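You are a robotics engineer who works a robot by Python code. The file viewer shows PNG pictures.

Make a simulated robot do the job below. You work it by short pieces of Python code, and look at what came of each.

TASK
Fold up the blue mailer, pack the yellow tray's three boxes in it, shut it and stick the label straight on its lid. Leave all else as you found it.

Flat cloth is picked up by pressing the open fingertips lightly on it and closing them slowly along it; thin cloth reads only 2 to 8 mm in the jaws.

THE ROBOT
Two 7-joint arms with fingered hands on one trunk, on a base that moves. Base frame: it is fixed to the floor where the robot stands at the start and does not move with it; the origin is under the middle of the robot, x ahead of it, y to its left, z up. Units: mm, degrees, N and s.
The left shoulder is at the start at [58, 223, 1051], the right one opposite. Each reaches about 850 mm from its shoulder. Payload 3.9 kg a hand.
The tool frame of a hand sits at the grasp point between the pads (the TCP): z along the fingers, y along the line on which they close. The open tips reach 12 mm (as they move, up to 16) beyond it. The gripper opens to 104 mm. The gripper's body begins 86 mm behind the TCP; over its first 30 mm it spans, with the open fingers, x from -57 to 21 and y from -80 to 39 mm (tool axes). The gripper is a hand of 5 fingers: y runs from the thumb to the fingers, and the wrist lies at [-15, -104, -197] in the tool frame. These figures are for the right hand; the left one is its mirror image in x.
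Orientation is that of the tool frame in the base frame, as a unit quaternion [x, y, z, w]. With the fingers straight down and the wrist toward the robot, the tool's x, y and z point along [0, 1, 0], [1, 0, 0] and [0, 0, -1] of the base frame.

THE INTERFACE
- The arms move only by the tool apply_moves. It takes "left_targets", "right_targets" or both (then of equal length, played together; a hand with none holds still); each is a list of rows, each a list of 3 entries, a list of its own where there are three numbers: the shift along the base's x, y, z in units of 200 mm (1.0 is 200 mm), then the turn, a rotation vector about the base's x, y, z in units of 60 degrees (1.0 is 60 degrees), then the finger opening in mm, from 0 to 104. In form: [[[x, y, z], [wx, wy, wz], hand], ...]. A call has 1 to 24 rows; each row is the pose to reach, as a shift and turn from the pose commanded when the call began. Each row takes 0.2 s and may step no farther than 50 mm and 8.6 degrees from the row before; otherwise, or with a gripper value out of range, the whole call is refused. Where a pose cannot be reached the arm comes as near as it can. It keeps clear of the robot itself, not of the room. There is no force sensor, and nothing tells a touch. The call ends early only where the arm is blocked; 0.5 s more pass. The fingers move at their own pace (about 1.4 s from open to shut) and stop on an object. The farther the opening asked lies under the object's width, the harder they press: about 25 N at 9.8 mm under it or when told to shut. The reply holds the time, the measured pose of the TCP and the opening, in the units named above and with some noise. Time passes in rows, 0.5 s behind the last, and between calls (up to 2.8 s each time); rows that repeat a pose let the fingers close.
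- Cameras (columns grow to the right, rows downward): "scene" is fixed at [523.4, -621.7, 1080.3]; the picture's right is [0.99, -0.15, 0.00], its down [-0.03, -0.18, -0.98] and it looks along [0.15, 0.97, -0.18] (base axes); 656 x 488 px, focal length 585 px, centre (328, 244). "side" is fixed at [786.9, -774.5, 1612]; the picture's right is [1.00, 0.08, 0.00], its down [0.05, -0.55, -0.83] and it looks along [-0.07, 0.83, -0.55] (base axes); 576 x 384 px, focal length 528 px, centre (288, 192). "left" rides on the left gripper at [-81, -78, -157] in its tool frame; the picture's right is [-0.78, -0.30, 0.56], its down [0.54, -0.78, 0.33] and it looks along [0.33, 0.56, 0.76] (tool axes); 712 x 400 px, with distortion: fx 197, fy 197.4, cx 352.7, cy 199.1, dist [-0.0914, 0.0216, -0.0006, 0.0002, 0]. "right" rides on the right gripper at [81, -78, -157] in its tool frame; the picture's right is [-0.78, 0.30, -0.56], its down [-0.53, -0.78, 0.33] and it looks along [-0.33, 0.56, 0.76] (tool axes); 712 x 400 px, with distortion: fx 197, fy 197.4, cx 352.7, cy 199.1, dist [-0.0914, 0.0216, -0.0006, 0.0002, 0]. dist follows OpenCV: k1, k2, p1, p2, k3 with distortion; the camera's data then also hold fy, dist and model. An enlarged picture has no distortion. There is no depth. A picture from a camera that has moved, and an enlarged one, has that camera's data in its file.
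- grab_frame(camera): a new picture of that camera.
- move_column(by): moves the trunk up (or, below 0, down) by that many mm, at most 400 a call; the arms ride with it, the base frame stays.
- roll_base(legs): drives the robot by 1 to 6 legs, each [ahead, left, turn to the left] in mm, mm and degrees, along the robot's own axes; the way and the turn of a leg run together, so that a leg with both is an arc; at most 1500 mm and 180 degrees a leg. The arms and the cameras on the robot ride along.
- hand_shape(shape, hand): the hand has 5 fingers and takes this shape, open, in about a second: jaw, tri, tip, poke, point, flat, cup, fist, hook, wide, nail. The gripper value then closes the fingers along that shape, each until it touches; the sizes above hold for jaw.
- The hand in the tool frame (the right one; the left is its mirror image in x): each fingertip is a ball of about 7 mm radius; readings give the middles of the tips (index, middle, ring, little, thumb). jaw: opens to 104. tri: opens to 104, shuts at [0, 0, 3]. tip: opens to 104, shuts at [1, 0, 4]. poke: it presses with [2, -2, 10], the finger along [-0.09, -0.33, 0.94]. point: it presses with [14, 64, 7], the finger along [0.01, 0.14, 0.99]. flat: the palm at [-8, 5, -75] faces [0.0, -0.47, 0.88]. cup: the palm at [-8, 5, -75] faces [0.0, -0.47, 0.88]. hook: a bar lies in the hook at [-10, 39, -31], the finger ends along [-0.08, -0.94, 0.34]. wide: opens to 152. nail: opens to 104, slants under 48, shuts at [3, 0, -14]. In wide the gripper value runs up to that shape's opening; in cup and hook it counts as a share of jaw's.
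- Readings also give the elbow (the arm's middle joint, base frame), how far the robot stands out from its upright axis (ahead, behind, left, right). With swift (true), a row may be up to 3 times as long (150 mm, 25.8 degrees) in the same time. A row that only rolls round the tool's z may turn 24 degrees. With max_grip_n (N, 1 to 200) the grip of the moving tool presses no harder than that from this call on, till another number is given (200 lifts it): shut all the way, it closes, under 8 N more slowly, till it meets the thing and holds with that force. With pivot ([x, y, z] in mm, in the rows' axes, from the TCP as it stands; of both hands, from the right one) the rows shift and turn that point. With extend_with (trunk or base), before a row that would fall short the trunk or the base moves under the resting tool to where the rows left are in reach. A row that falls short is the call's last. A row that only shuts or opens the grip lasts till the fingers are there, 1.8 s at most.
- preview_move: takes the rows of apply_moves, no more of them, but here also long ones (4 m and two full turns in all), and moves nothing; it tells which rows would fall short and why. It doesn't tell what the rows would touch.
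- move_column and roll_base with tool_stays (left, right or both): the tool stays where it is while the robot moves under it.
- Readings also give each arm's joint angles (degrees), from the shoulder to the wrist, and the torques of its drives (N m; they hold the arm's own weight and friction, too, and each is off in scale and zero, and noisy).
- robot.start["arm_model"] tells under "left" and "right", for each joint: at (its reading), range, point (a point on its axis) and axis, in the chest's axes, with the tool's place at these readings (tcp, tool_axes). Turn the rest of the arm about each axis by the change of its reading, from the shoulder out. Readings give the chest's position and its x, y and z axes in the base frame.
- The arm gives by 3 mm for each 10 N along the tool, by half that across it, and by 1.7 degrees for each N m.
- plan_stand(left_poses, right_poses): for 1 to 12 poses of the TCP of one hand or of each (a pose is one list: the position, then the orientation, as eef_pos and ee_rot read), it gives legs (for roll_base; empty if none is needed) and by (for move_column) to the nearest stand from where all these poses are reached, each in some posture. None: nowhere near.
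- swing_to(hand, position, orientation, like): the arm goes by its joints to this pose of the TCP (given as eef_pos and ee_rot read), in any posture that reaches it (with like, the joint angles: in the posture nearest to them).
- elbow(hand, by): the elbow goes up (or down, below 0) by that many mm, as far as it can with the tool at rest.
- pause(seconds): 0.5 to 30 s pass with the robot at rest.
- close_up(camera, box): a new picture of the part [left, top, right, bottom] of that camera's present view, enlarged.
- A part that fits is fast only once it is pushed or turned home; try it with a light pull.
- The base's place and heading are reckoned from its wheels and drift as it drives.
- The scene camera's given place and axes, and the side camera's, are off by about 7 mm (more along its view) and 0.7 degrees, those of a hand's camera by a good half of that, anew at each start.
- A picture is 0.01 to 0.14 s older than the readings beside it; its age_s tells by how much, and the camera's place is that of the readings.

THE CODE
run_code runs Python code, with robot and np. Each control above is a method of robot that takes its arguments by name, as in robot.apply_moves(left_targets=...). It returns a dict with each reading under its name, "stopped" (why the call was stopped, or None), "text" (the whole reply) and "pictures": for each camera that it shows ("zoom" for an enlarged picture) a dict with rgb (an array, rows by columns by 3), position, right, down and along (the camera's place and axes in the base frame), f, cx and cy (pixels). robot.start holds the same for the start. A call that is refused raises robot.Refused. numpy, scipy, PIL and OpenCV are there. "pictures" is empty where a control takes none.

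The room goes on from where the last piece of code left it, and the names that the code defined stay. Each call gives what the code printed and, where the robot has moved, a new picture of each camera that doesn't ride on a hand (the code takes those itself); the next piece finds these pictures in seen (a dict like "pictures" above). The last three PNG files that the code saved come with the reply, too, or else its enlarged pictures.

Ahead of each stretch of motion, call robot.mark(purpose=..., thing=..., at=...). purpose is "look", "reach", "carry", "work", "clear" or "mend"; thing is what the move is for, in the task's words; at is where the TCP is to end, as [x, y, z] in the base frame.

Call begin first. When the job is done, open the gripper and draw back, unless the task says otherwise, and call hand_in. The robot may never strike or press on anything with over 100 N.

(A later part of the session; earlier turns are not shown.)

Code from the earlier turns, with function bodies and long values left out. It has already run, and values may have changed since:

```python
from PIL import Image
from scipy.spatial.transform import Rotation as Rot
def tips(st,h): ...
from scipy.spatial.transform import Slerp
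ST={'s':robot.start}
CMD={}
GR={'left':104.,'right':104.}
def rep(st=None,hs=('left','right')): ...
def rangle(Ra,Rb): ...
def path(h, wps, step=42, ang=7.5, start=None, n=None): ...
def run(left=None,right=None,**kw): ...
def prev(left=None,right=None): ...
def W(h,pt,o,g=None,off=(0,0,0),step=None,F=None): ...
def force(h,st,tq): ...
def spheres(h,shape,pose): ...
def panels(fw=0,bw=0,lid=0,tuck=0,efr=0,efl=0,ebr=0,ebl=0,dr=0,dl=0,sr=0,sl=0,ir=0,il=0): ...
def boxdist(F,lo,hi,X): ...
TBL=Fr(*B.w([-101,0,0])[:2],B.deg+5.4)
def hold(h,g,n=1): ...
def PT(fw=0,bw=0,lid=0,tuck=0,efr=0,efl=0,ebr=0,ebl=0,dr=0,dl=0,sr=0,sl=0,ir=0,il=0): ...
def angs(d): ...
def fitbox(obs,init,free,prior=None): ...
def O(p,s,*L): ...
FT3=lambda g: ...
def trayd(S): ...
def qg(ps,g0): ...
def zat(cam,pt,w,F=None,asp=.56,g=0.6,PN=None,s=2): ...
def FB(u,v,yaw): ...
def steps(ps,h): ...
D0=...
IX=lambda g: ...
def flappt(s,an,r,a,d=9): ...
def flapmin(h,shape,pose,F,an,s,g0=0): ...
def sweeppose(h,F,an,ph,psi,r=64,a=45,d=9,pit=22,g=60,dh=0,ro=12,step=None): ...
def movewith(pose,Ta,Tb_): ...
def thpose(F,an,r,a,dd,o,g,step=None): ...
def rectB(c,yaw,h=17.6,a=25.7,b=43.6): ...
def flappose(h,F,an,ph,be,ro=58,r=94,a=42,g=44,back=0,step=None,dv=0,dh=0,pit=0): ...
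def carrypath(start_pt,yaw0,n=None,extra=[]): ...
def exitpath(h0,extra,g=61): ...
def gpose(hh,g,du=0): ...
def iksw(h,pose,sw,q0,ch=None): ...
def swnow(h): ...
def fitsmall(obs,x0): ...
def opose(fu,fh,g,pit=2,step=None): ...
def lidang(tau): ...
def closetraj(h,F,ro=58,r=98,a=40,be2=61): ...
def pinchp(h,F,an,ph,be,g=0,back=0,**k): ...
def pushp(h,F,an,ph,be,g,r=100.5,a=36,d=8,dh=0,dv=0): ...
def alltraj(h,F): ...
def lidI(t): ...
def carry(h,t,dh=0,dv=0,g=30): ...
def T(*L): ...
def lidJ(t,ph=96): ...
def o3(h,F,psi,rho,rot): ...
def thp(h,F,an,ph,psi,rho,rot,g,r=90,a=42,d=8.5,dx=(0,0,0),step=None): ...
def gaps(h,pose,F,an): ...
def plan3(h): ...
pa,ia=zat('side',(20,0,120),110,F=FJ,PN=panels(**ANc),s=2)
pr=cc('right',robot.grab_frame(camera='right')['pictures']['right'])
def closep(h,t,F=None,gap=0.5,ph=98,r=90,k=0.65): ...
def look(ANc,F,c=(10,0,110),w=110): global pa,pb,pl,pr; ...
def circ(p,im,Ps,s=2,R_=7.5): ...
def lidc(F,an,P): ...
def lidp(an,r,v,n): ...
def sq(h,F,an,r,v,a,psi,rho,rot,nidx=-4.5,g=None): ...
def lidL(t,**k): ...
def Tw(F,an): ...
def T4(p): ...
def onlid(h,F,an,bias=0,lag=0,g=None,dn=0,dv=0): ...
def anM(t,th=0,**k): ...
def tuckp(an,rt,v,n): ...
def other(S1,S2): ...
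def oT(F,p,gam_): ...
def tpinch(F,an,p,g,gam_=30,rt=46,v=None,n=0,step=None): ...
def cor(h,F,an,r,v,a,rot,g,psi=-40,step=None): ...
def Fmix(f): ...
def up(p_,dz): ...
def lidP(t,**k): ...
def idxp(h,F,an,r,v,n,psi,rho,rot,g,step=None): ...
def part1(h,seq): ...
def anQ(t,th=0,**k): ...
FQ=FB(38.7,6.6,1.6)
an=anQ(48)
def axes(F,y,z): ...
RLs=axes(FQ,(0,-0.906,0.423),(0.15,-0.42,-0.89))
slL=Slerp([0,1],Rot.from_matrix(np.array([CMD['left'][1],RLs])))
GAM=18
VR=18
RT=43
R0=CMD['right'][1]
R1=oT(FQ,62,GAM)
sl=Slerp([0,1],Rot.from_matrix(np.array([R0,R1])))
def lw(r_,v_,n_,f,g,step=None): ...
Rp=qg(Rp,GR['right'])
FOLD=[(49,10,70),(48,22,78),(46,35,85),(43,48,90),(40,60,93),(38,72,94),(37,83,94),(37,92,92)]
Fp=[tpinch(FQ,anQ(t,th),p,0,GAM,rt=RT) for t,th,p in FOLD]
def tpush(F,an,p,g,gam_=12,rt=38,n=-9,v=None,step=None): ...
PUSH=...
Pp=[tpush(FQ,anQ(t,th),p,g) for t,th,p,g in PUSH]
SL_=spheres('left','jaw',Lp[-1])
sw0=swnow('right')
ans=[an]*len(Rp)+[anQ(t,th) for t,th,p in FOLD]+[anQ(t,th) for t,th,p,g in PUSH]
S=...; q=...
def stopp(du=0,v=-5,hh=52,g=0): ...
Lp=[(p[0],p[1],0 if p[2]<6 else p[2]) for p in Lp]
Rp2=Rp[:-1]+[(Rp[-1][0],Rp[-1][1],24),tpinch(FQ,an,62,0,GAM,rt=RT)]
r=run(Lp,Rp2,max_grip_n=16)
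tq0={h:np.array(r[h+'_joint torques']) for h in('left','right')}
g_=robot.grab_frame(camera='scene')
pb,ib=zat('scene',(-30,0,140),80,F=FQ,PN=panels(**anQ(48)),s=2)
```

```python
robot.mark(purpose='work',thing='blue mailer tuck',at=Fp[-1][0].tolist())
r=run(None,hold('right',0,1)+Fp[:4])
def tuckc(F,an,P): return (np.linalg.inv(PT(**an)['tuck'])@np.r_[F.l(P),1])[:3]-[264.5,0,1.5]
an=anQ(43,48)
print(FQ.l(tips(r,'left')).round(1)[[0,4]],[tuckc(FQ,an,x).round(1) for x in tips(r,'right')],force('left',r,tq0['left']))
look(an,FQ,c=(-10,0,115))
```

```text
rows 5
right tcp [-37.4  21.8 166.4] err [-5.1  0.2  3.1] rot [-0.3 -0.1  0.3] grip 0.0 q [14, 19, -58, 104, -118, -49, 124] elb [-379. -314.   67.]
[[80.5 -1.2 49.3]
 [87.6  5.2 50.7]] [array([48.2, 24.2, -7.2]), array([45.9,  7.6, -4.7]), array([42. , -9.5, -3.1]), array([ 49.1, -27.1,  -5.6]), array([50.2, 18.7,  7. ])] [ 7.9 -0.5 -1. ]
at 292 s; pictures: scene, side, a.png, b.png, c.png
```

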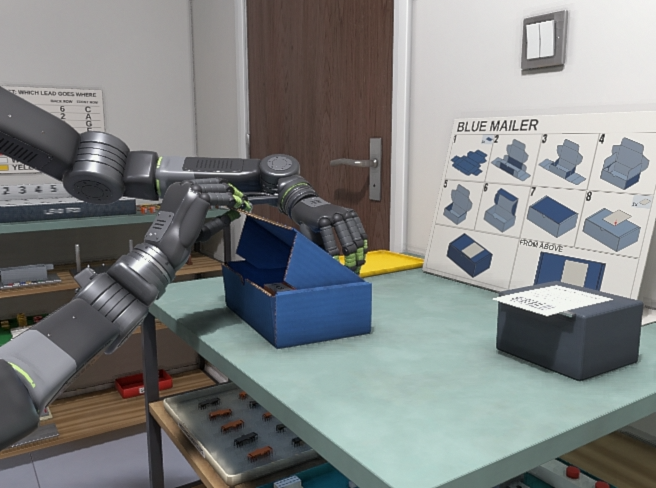

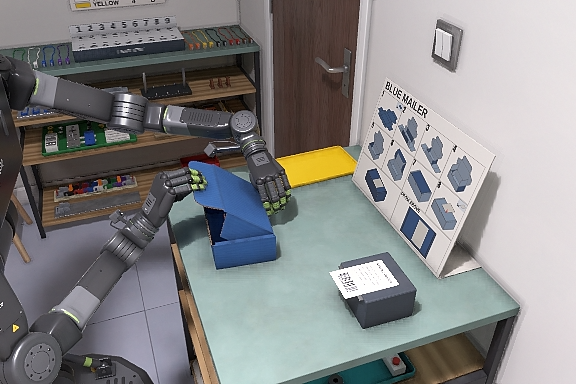

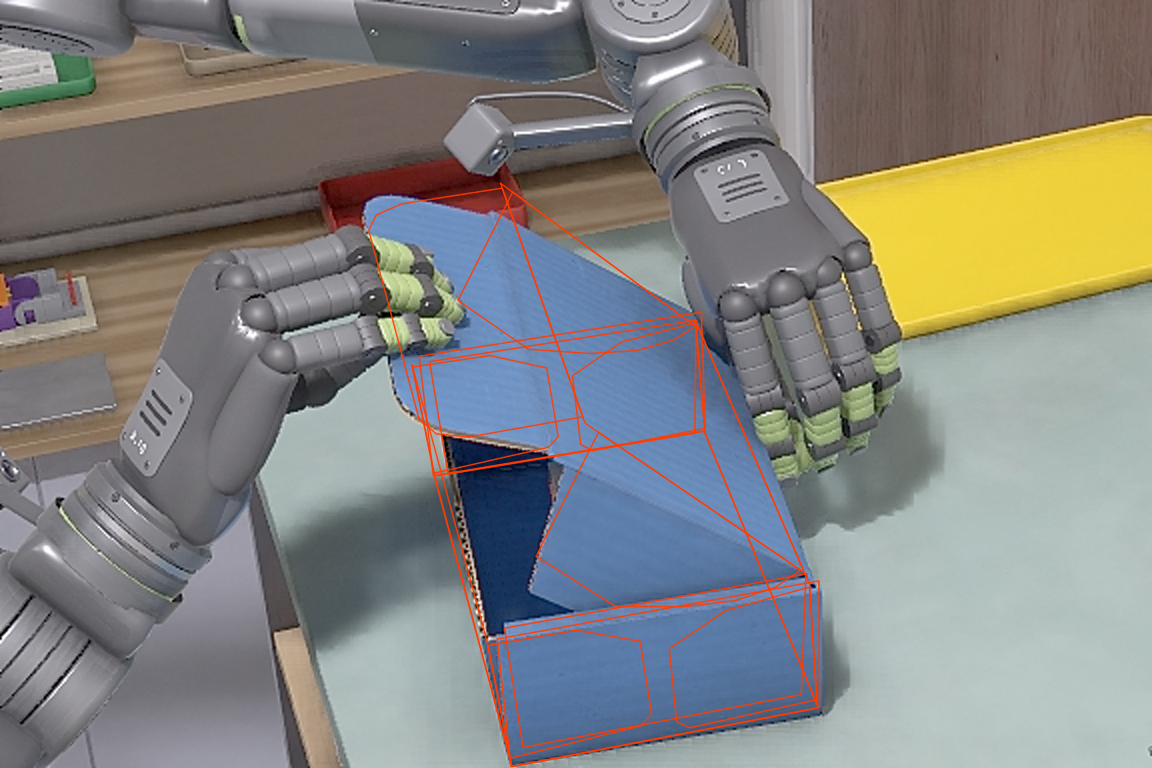

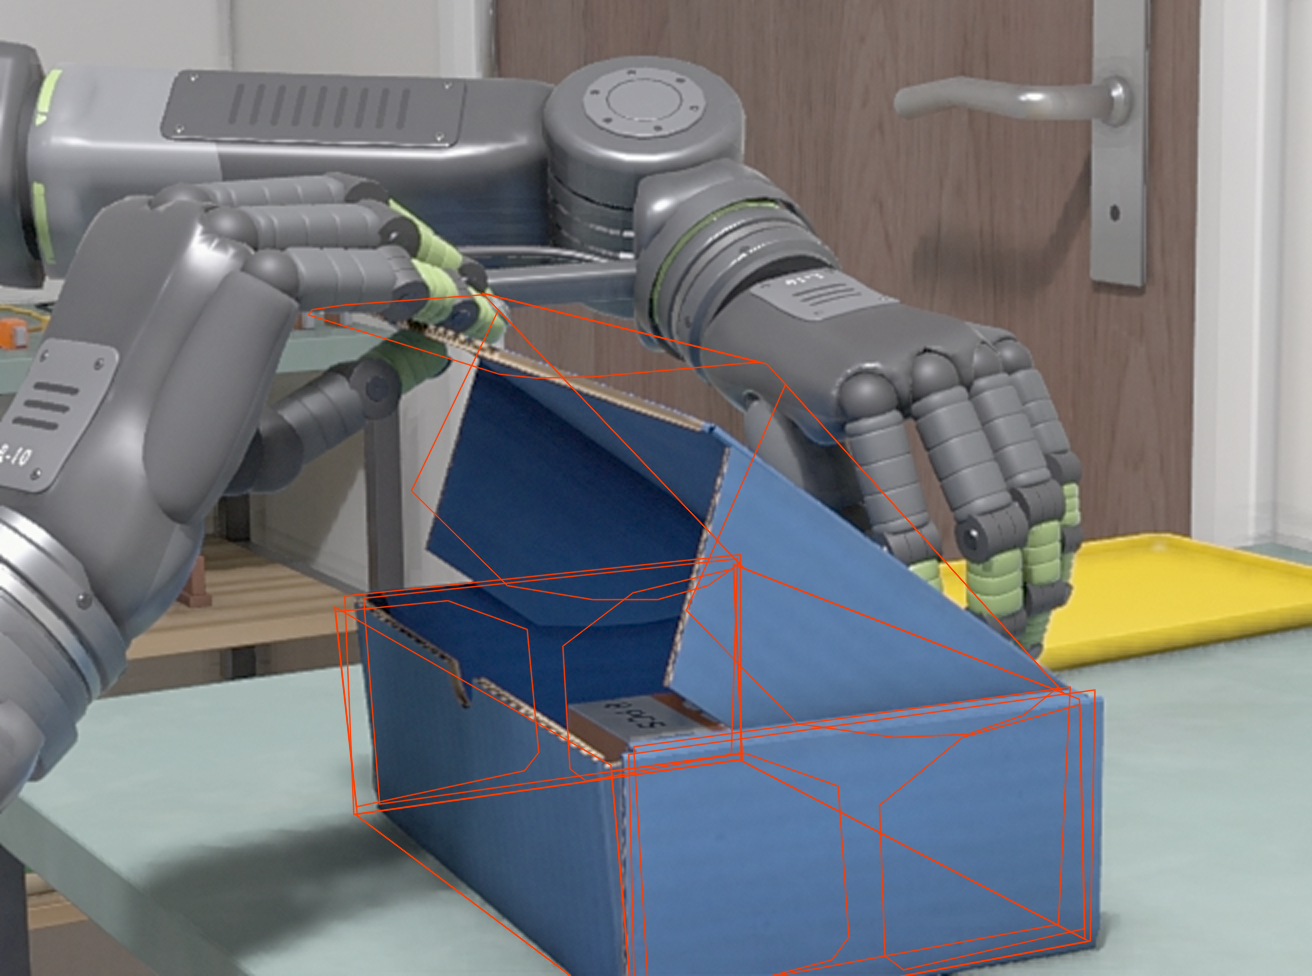

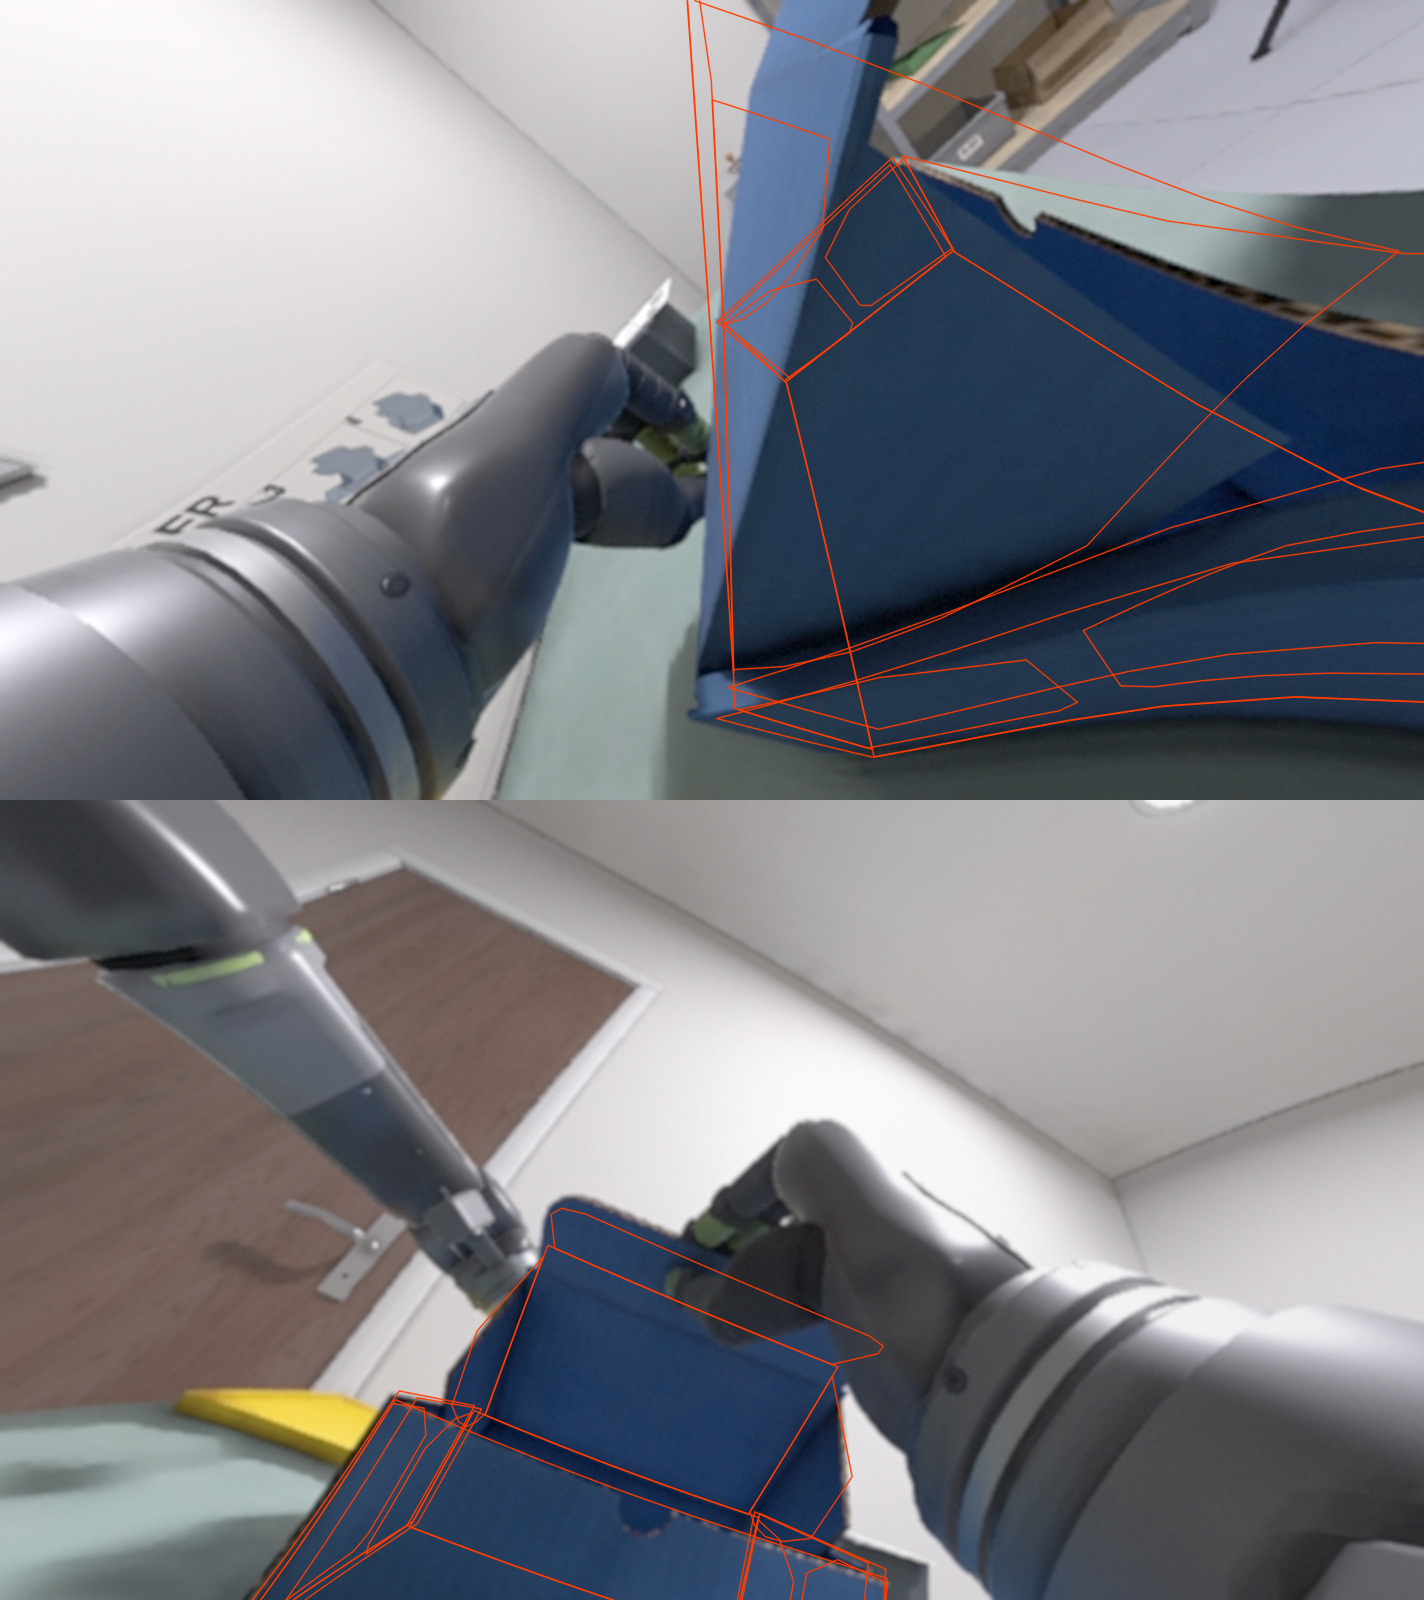

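```python
obs=O(pa,2,(553,455,'lid',(264.5,-97.5,1.5)),(497,211,'lid',(264.5,97.5,1.5)),(530,593,'dustr',(237,-156,1.5)),(821,712,'floor',(67.5,-108.5,0)),(821,588,'outr',(68,-177.5,0.5)),(486,636,'front',(-134.5,-105.5,1.5)),(415,424,'tuck',(310,-93,1.5)),(365,207,'tuck',(327,75,1.5)))+\
O(pb,2,(708,429,'lid',(264.5,-97.5,1.5)),(666,686,'dustr',(237,-156,1.5)),(427,549,'dustl',(237,156,1.5)),(610,762,'front',(-134.5,-105.5,1.5)),(357,603,'front',(-134.5,105.5,1.5)),(376,807,'floor',(-67,105.5,0)),(1101,698,'outr',(68,-177.5,0.5)),(1097,944,'floor',(67.5,-108.5,0)),(505,358,'tuck',(310,-93,1.5)))+\
O(pr,2,(393,1397-800,'front',(-134.5,105.5,1.5)),(887,1580-800,'front',(-134.5,-105.5,1.5)),(582,1198-800,'tuck',(327,75,1.5)))
d=fitbox(obs,{**D0,'u':42,'v':5,'yaw':0,'dl':88,'dr':88,'fw':85.5,'bw':92,'lid':51,'tuck':17},['u','v','yaw','bw','lid','fw','dl','dr','tuck'])
FR_=FB(d['u'],d['v'],d['yaw']); ANr=angs(d)
print([tuckc(FR_,ANr,x).round(1) for x in tips(ST['s'],'right')],FR_.l(tips(ST['s'],'left')).round(1)[[0,4]],force('right',ST['s'],tq0['right']))
```

```text
{'u': 44.0, 'v': 7.2, 'yaw': -1.3, 'bw': 92.5, 'lid': 49.8, 'fw': 85.0, 'dl': 89.3, 'dr': 85.2, 'tuck': 15.5} res [1.4 2.4 1.  1.3 1.2 1.5 9.5 1.3 0.7 1.1 0.6 2.6 1.2 3.4 1.6 1.5 9.4 0.6 3.3 2.6]
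[array([45.4, 19.8, -5.4]), array([41.6,  3.3, -4.3]), array([ 36.5, -13.6,  -4.7]), array([ 43.1, -31.5,  -4.5]), array([41.5, 14.2,  8.3])] [[75.2  2.1 49.3]
 [81.9  9.  50.7]] [-6.9  5.6  3.8]
at 292 s; pictures: none, as the robot has not moved
```

```python
FR_=FB(44,7.2,-1.0)
def tfold(F,t,th,p,ov_,g=0,v=16,rt=43):
    an=anQ(t,th); P=tuckp(an,rt,v,0); dvec=np.array([64.5,v,69])-P; dvec/=np.linalg.norm(dvec)
    return W('right',P+dvec*ov_,oT(FQ,p,GAM),g,(0,0,3.5),F=F)
Fp=[tfold(FR_,*x) for x in((51,24,93,6),(49,35,96,6),(46,46,98,5.5),(43,57,98,5))]
print(steps(Fp,'right'),FR_.l(CMD['right'][0]),[FR_.l(p[0]).round(0) for p in Fp])
robot.mark(purpose='work',thing='blue mailer tuck',at=Fp[-1][0].tolist())
r=run(None,Fp,max_grip_n=22)
an=anQ(43,57)
print(FR_.l(tips(r,'left')).round(1)[[0,4]],[tuckc(FR_,an,x).round(1) for x in tips(r,'right')],force('left',r,tq0['left']))
look(an,FR_,c=(-10,0,115))
```

```text
(np.float64(5.146349732969789), np.float64(3.0000000000000075)) [-76.6  13.  163.3] [array([-76.,  15., 158.]), array([-75.,  15., 155.]), array([-71.,  15., 154.]), array([-66.,  15., 153.])]
rows 4
right tcp [-27.2  22.  157.5] err [-5.7 -1.1  4.2] rot [-0.4 -0.5  0. ] grip 0.0 q [19, 18, -62, 93, -127, -59, 133] elb [-354. -309.   70.]
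[[75.7  1.9 49.6]
 [82.4  8.7 51. ]] [array([46. , 20.5, -2.2]), array([40.1,  4.7, -5.3]), array([ 37.1, -13.2,  -3.7]), array([ 43.4, -30.7,  -3.8]), array([46.2, 14.2,  8.4])] [ 8.8 -0.8 -0.5]
at 294 s; pictures: scene, side, a.png, b.png, c.png
```

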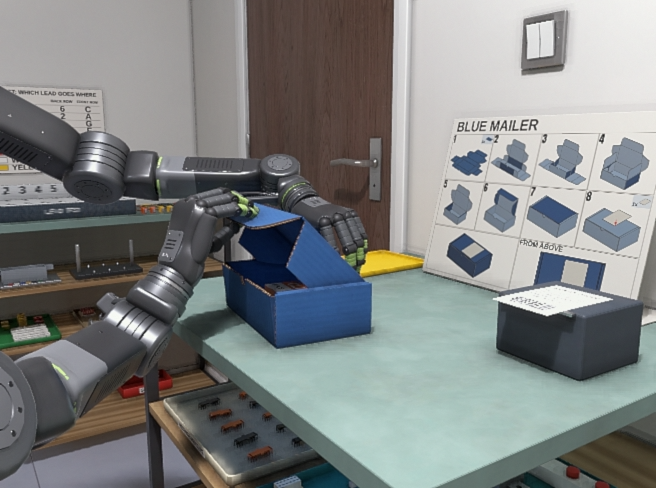

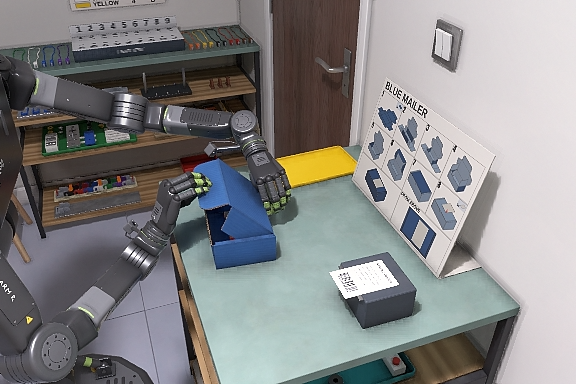

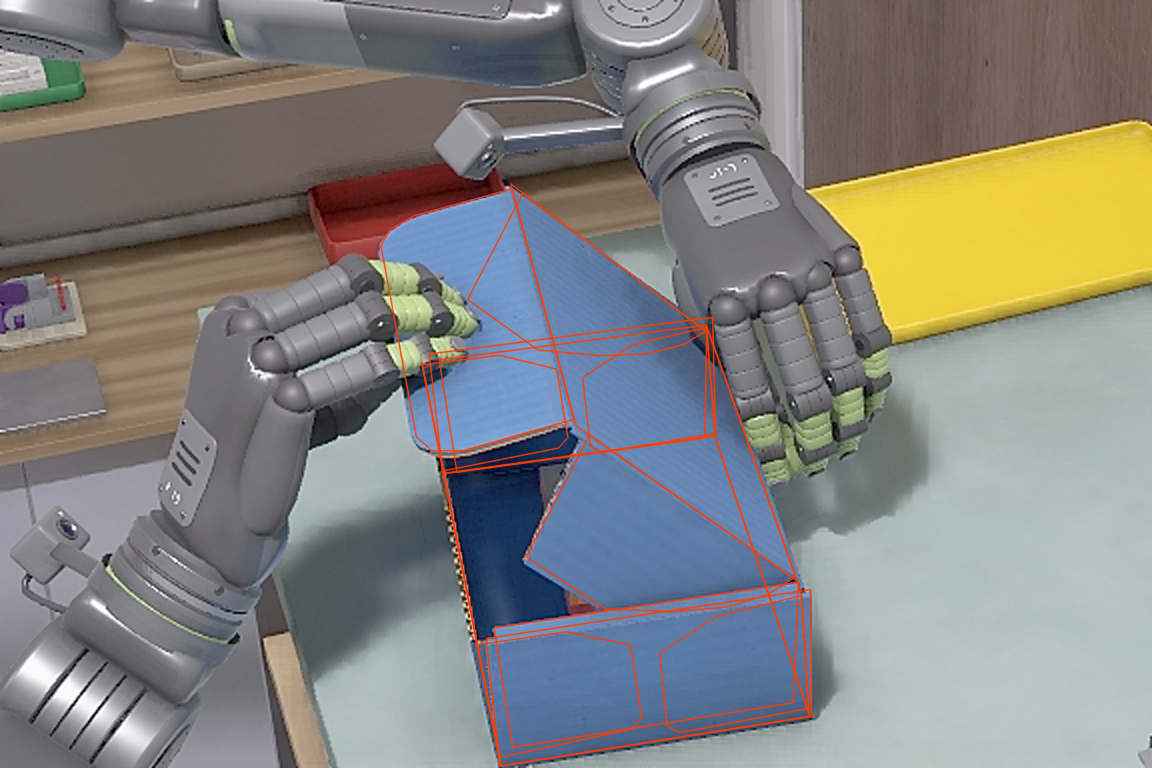

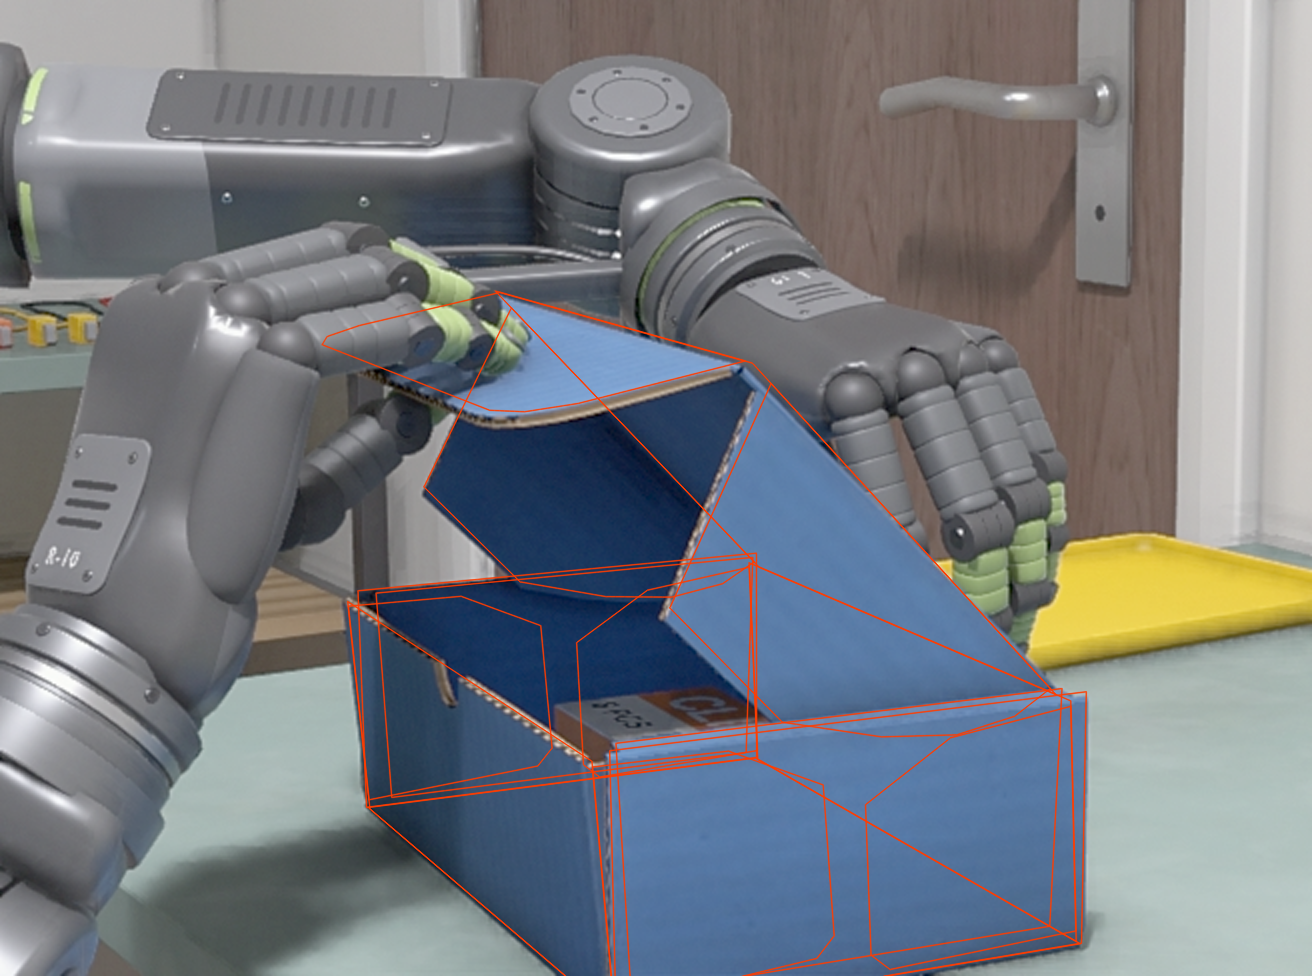

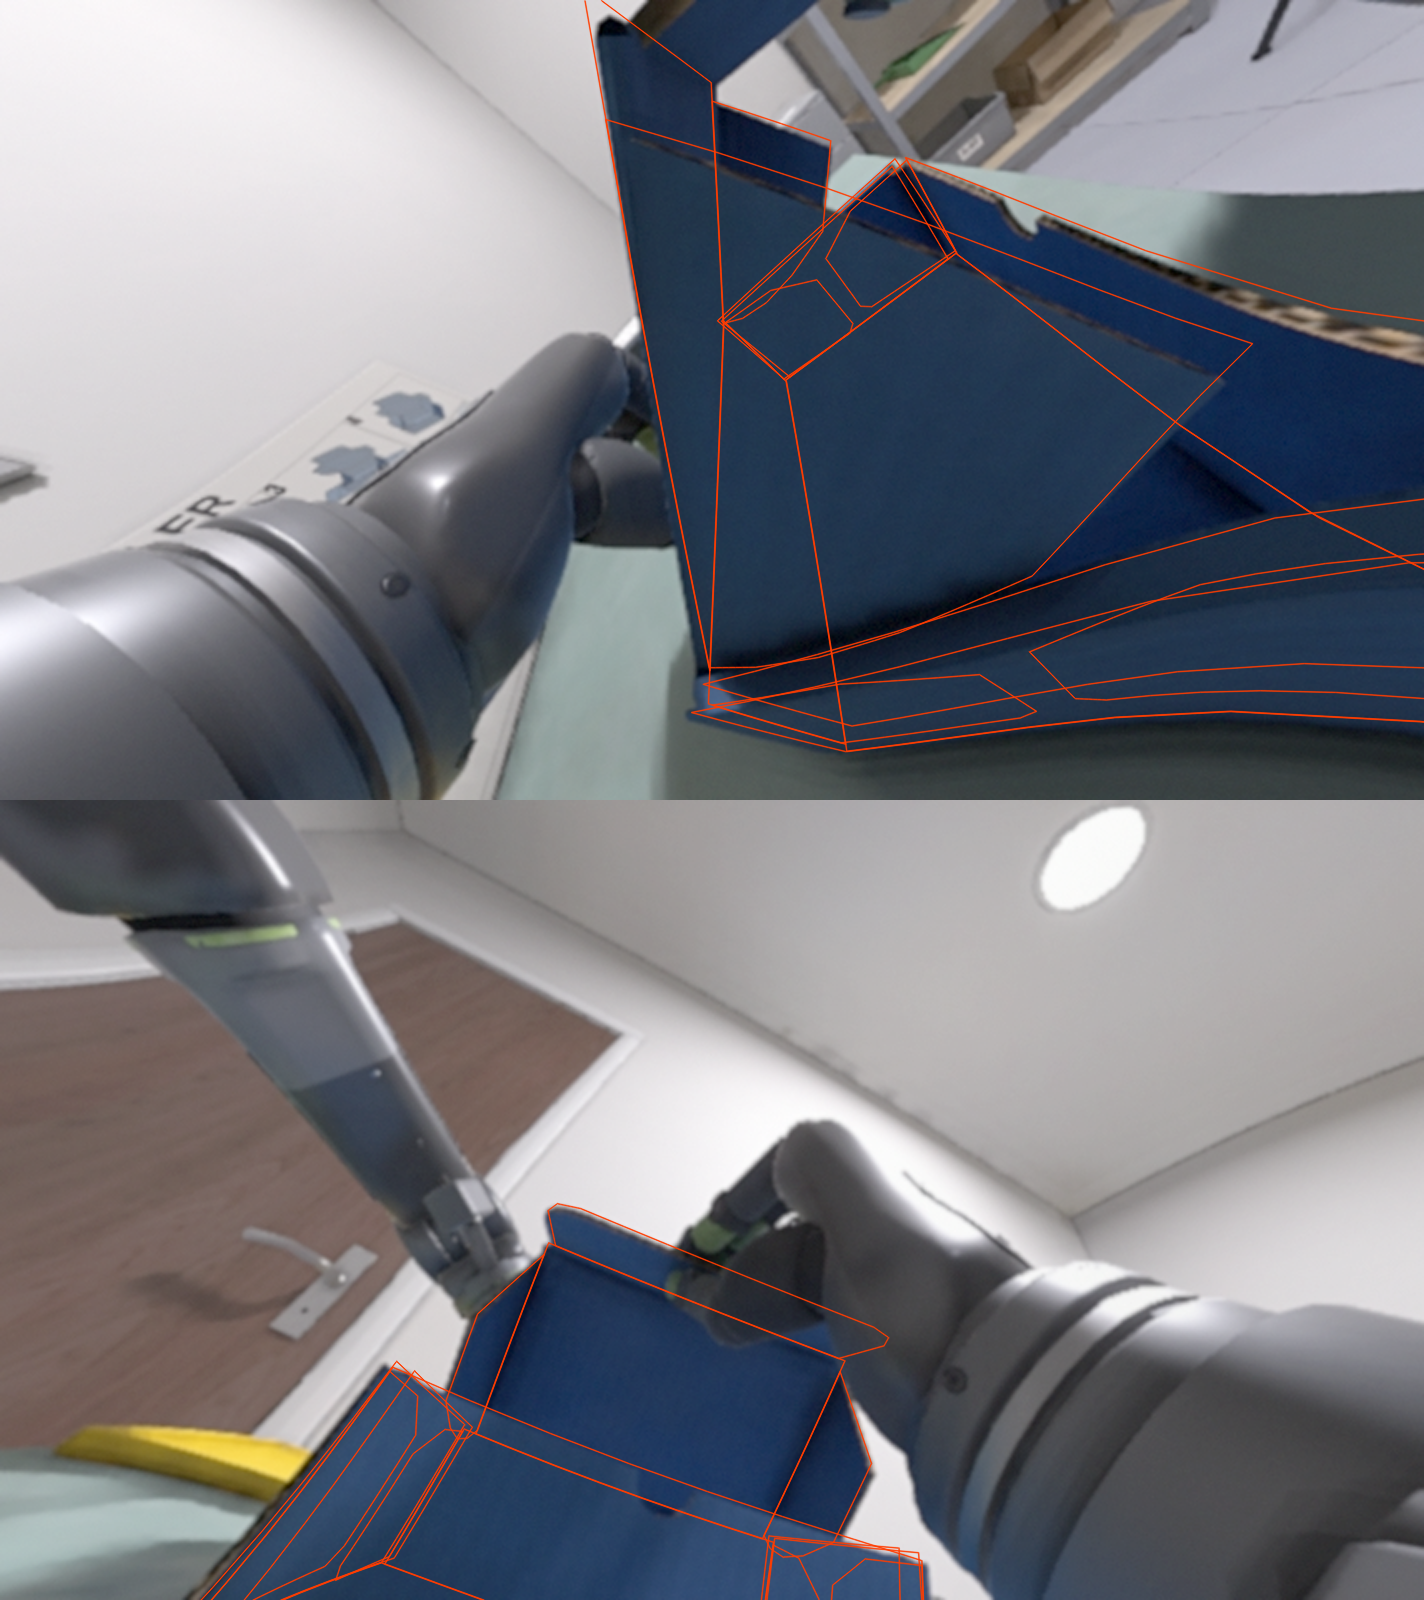

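```python
rep()
look(anQ(43.5,57),FR_,c=(-20,0,130),w=130)
```

```text
left tcp [126.   13.5  52.4] err [ 5.   1.2 -0.5] rot [-0.2  0.   0.6] grip 0.0 q [60, 17, -54, 51, 110, -59, -83] elb [-178.  302.  211.]
right tcp [-27.2  22.  157.5] err [-5.7 -1.1  4.2] rot [-0.4 -0.5  0. ] grip 0.0 q [19, 18, -62, 93, -127, -59, 133] elb [-354. -309.   70.]
at 294 s; pictures: a.png, b.png, c.png
```

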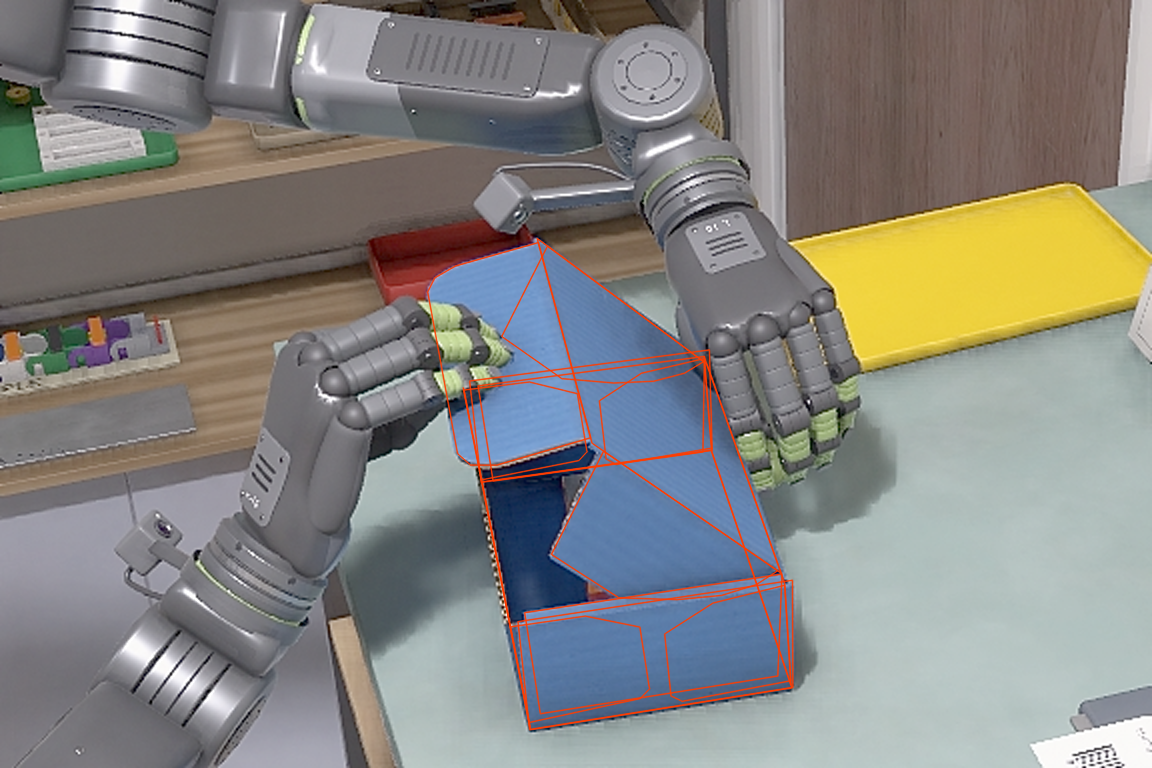

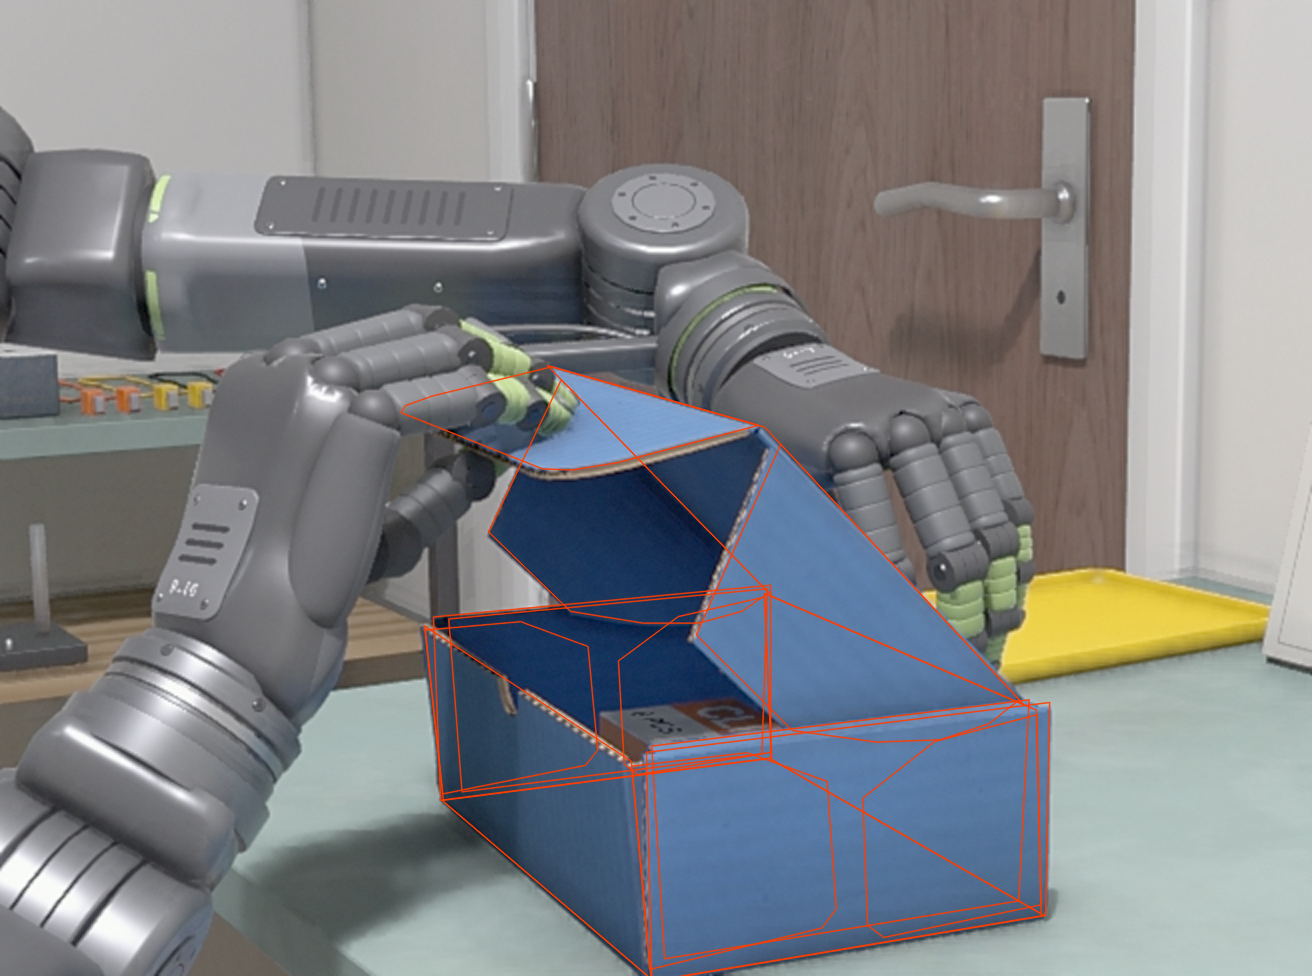

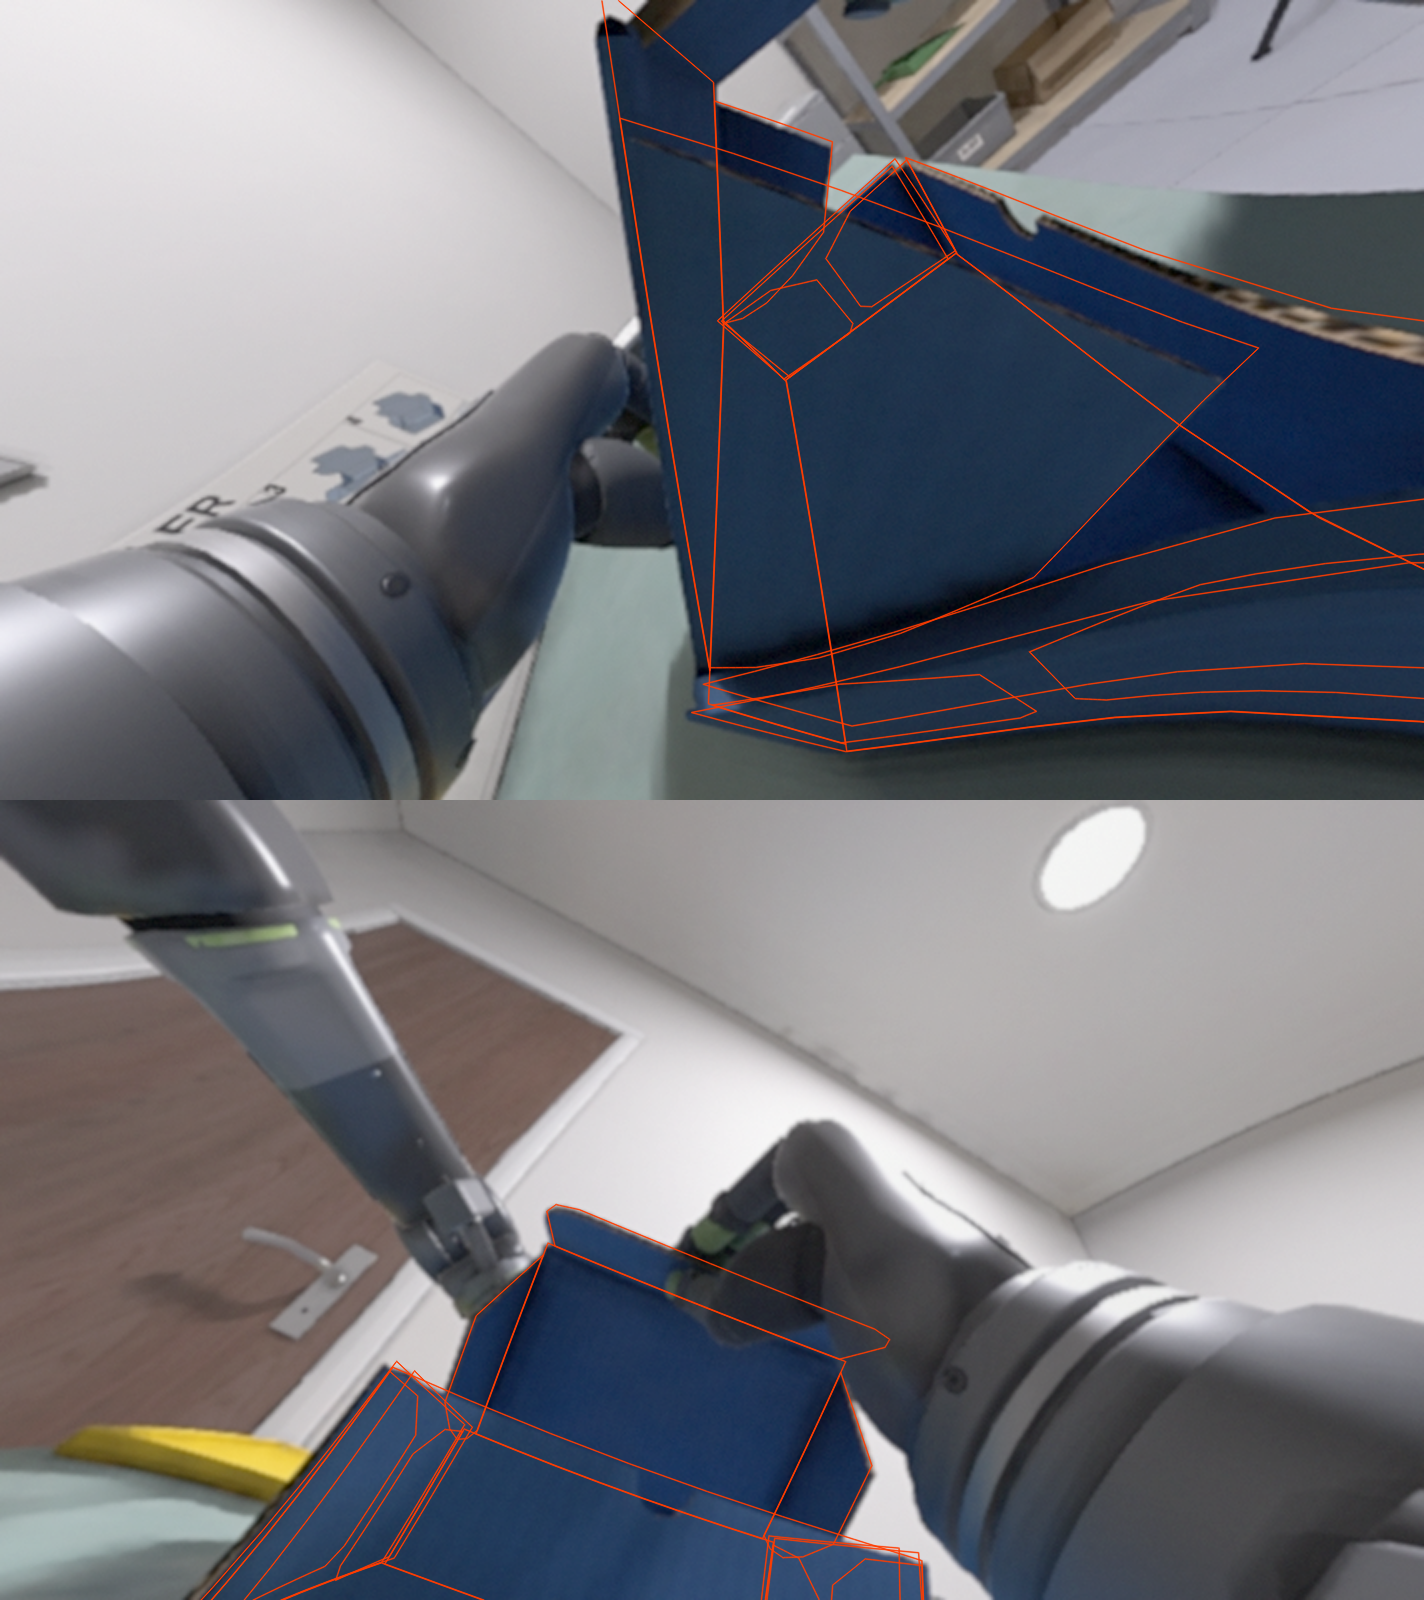

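```python
wps=[tfold(FR_,41,68,98,5.5),tfold(FR_,39,79,98,5.5),tfold(FR_,38,90,96,5)]
ps=path('right',wps,n=6)
print([FR_.l(p[0]).round(1) for p in ps])
for (t,th),w in zip([(41,68),(39,79),(38,90)],wps): print(t,th,gaps('right',w,FR_,anQ(t,th)))
robot.mark(purpose='work',thing="the blue mailer's tuck flap",at=ps[-1][0].round(0).tolist())
r=run(None,ps,max_grip_n=11)
rep(); print(force('right',r,tq0['right']),force('left',r,tq0['left']))
print([tuckc(FR_,anQ(38,90),P).round(1) for P in tips(r,'right')])
look(anQ(38,90),FR_,c=(-20,0,120),w=110)
```

```text
[array([-62.3,  14.8, 150.9]), array([-58.7,  14.8, 148.7]), array([-54.9,  14.8, 146.8]), array([-52.2,  14.8, 145. ]), array([-50.1,  14.8, 143.3]), array([-48.6,  14.8, 141.8])]
41 68 {'index': 'tuck:-4.5', 'middle': 'tuck:-5.7', 'ring': 'tuck:-6.5', 'little': 'tuck:-2.2', 'thumb': 'tuck:3.5'}
39 79 {'index': 'tuck:-5.1', 'middle': 'tuck:-7.3', 'ring': 'tuck:-8.4', 'little': 'tuck:-3.4', 'thumb': 'tuck:3.4'}
38 90 {'index': 'tuck:-5.5', 'middle': 'tuck:-8.3', 'ring': 'tuck:-6.6', 'little': 'tuck:-4.6', 'thumb': 'tuck:2.3'}
rows 6
right tcp [-11.2  23.5 151.7] err [-6.8  0.7  9.9] rot [-0.1 -1.7 -0.4] grip 0.0 q [20, 17, -61, 90, -126, -59, 134] elb [-348. -301.   67.]
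left tcp [125.9  14.2  52.5] err [ 4.9  1.8 -0.4] rot [-0.2  0.   0.6] grip 0.0 q [60, 17, -54, 51, 110, -59, -83] elb [-179.  300.  210.]
right tcp [-11.2  23.5 151.7] err [-6.8  0.7  9.9] rot [-0.1 -1.7 -0.4] grip 0.0 q [20, 17, -61, 90, -126, -59, 134] elb [-348. -301.   67.]
[-14.    3.1  12.1] [11.4 -1.3 -1.4]
[array([40.6, 21.5, -9.8]), array([ 33.6,   6.6, -10.5]), array([ 30.3, -10.5,  -9. ]), array([ 38.7, -28.9,  -9.8]), array([46.2, 15. ,  3.9])]
at 295 s; pictures: scene, side, a.png, b.png, c.png
```

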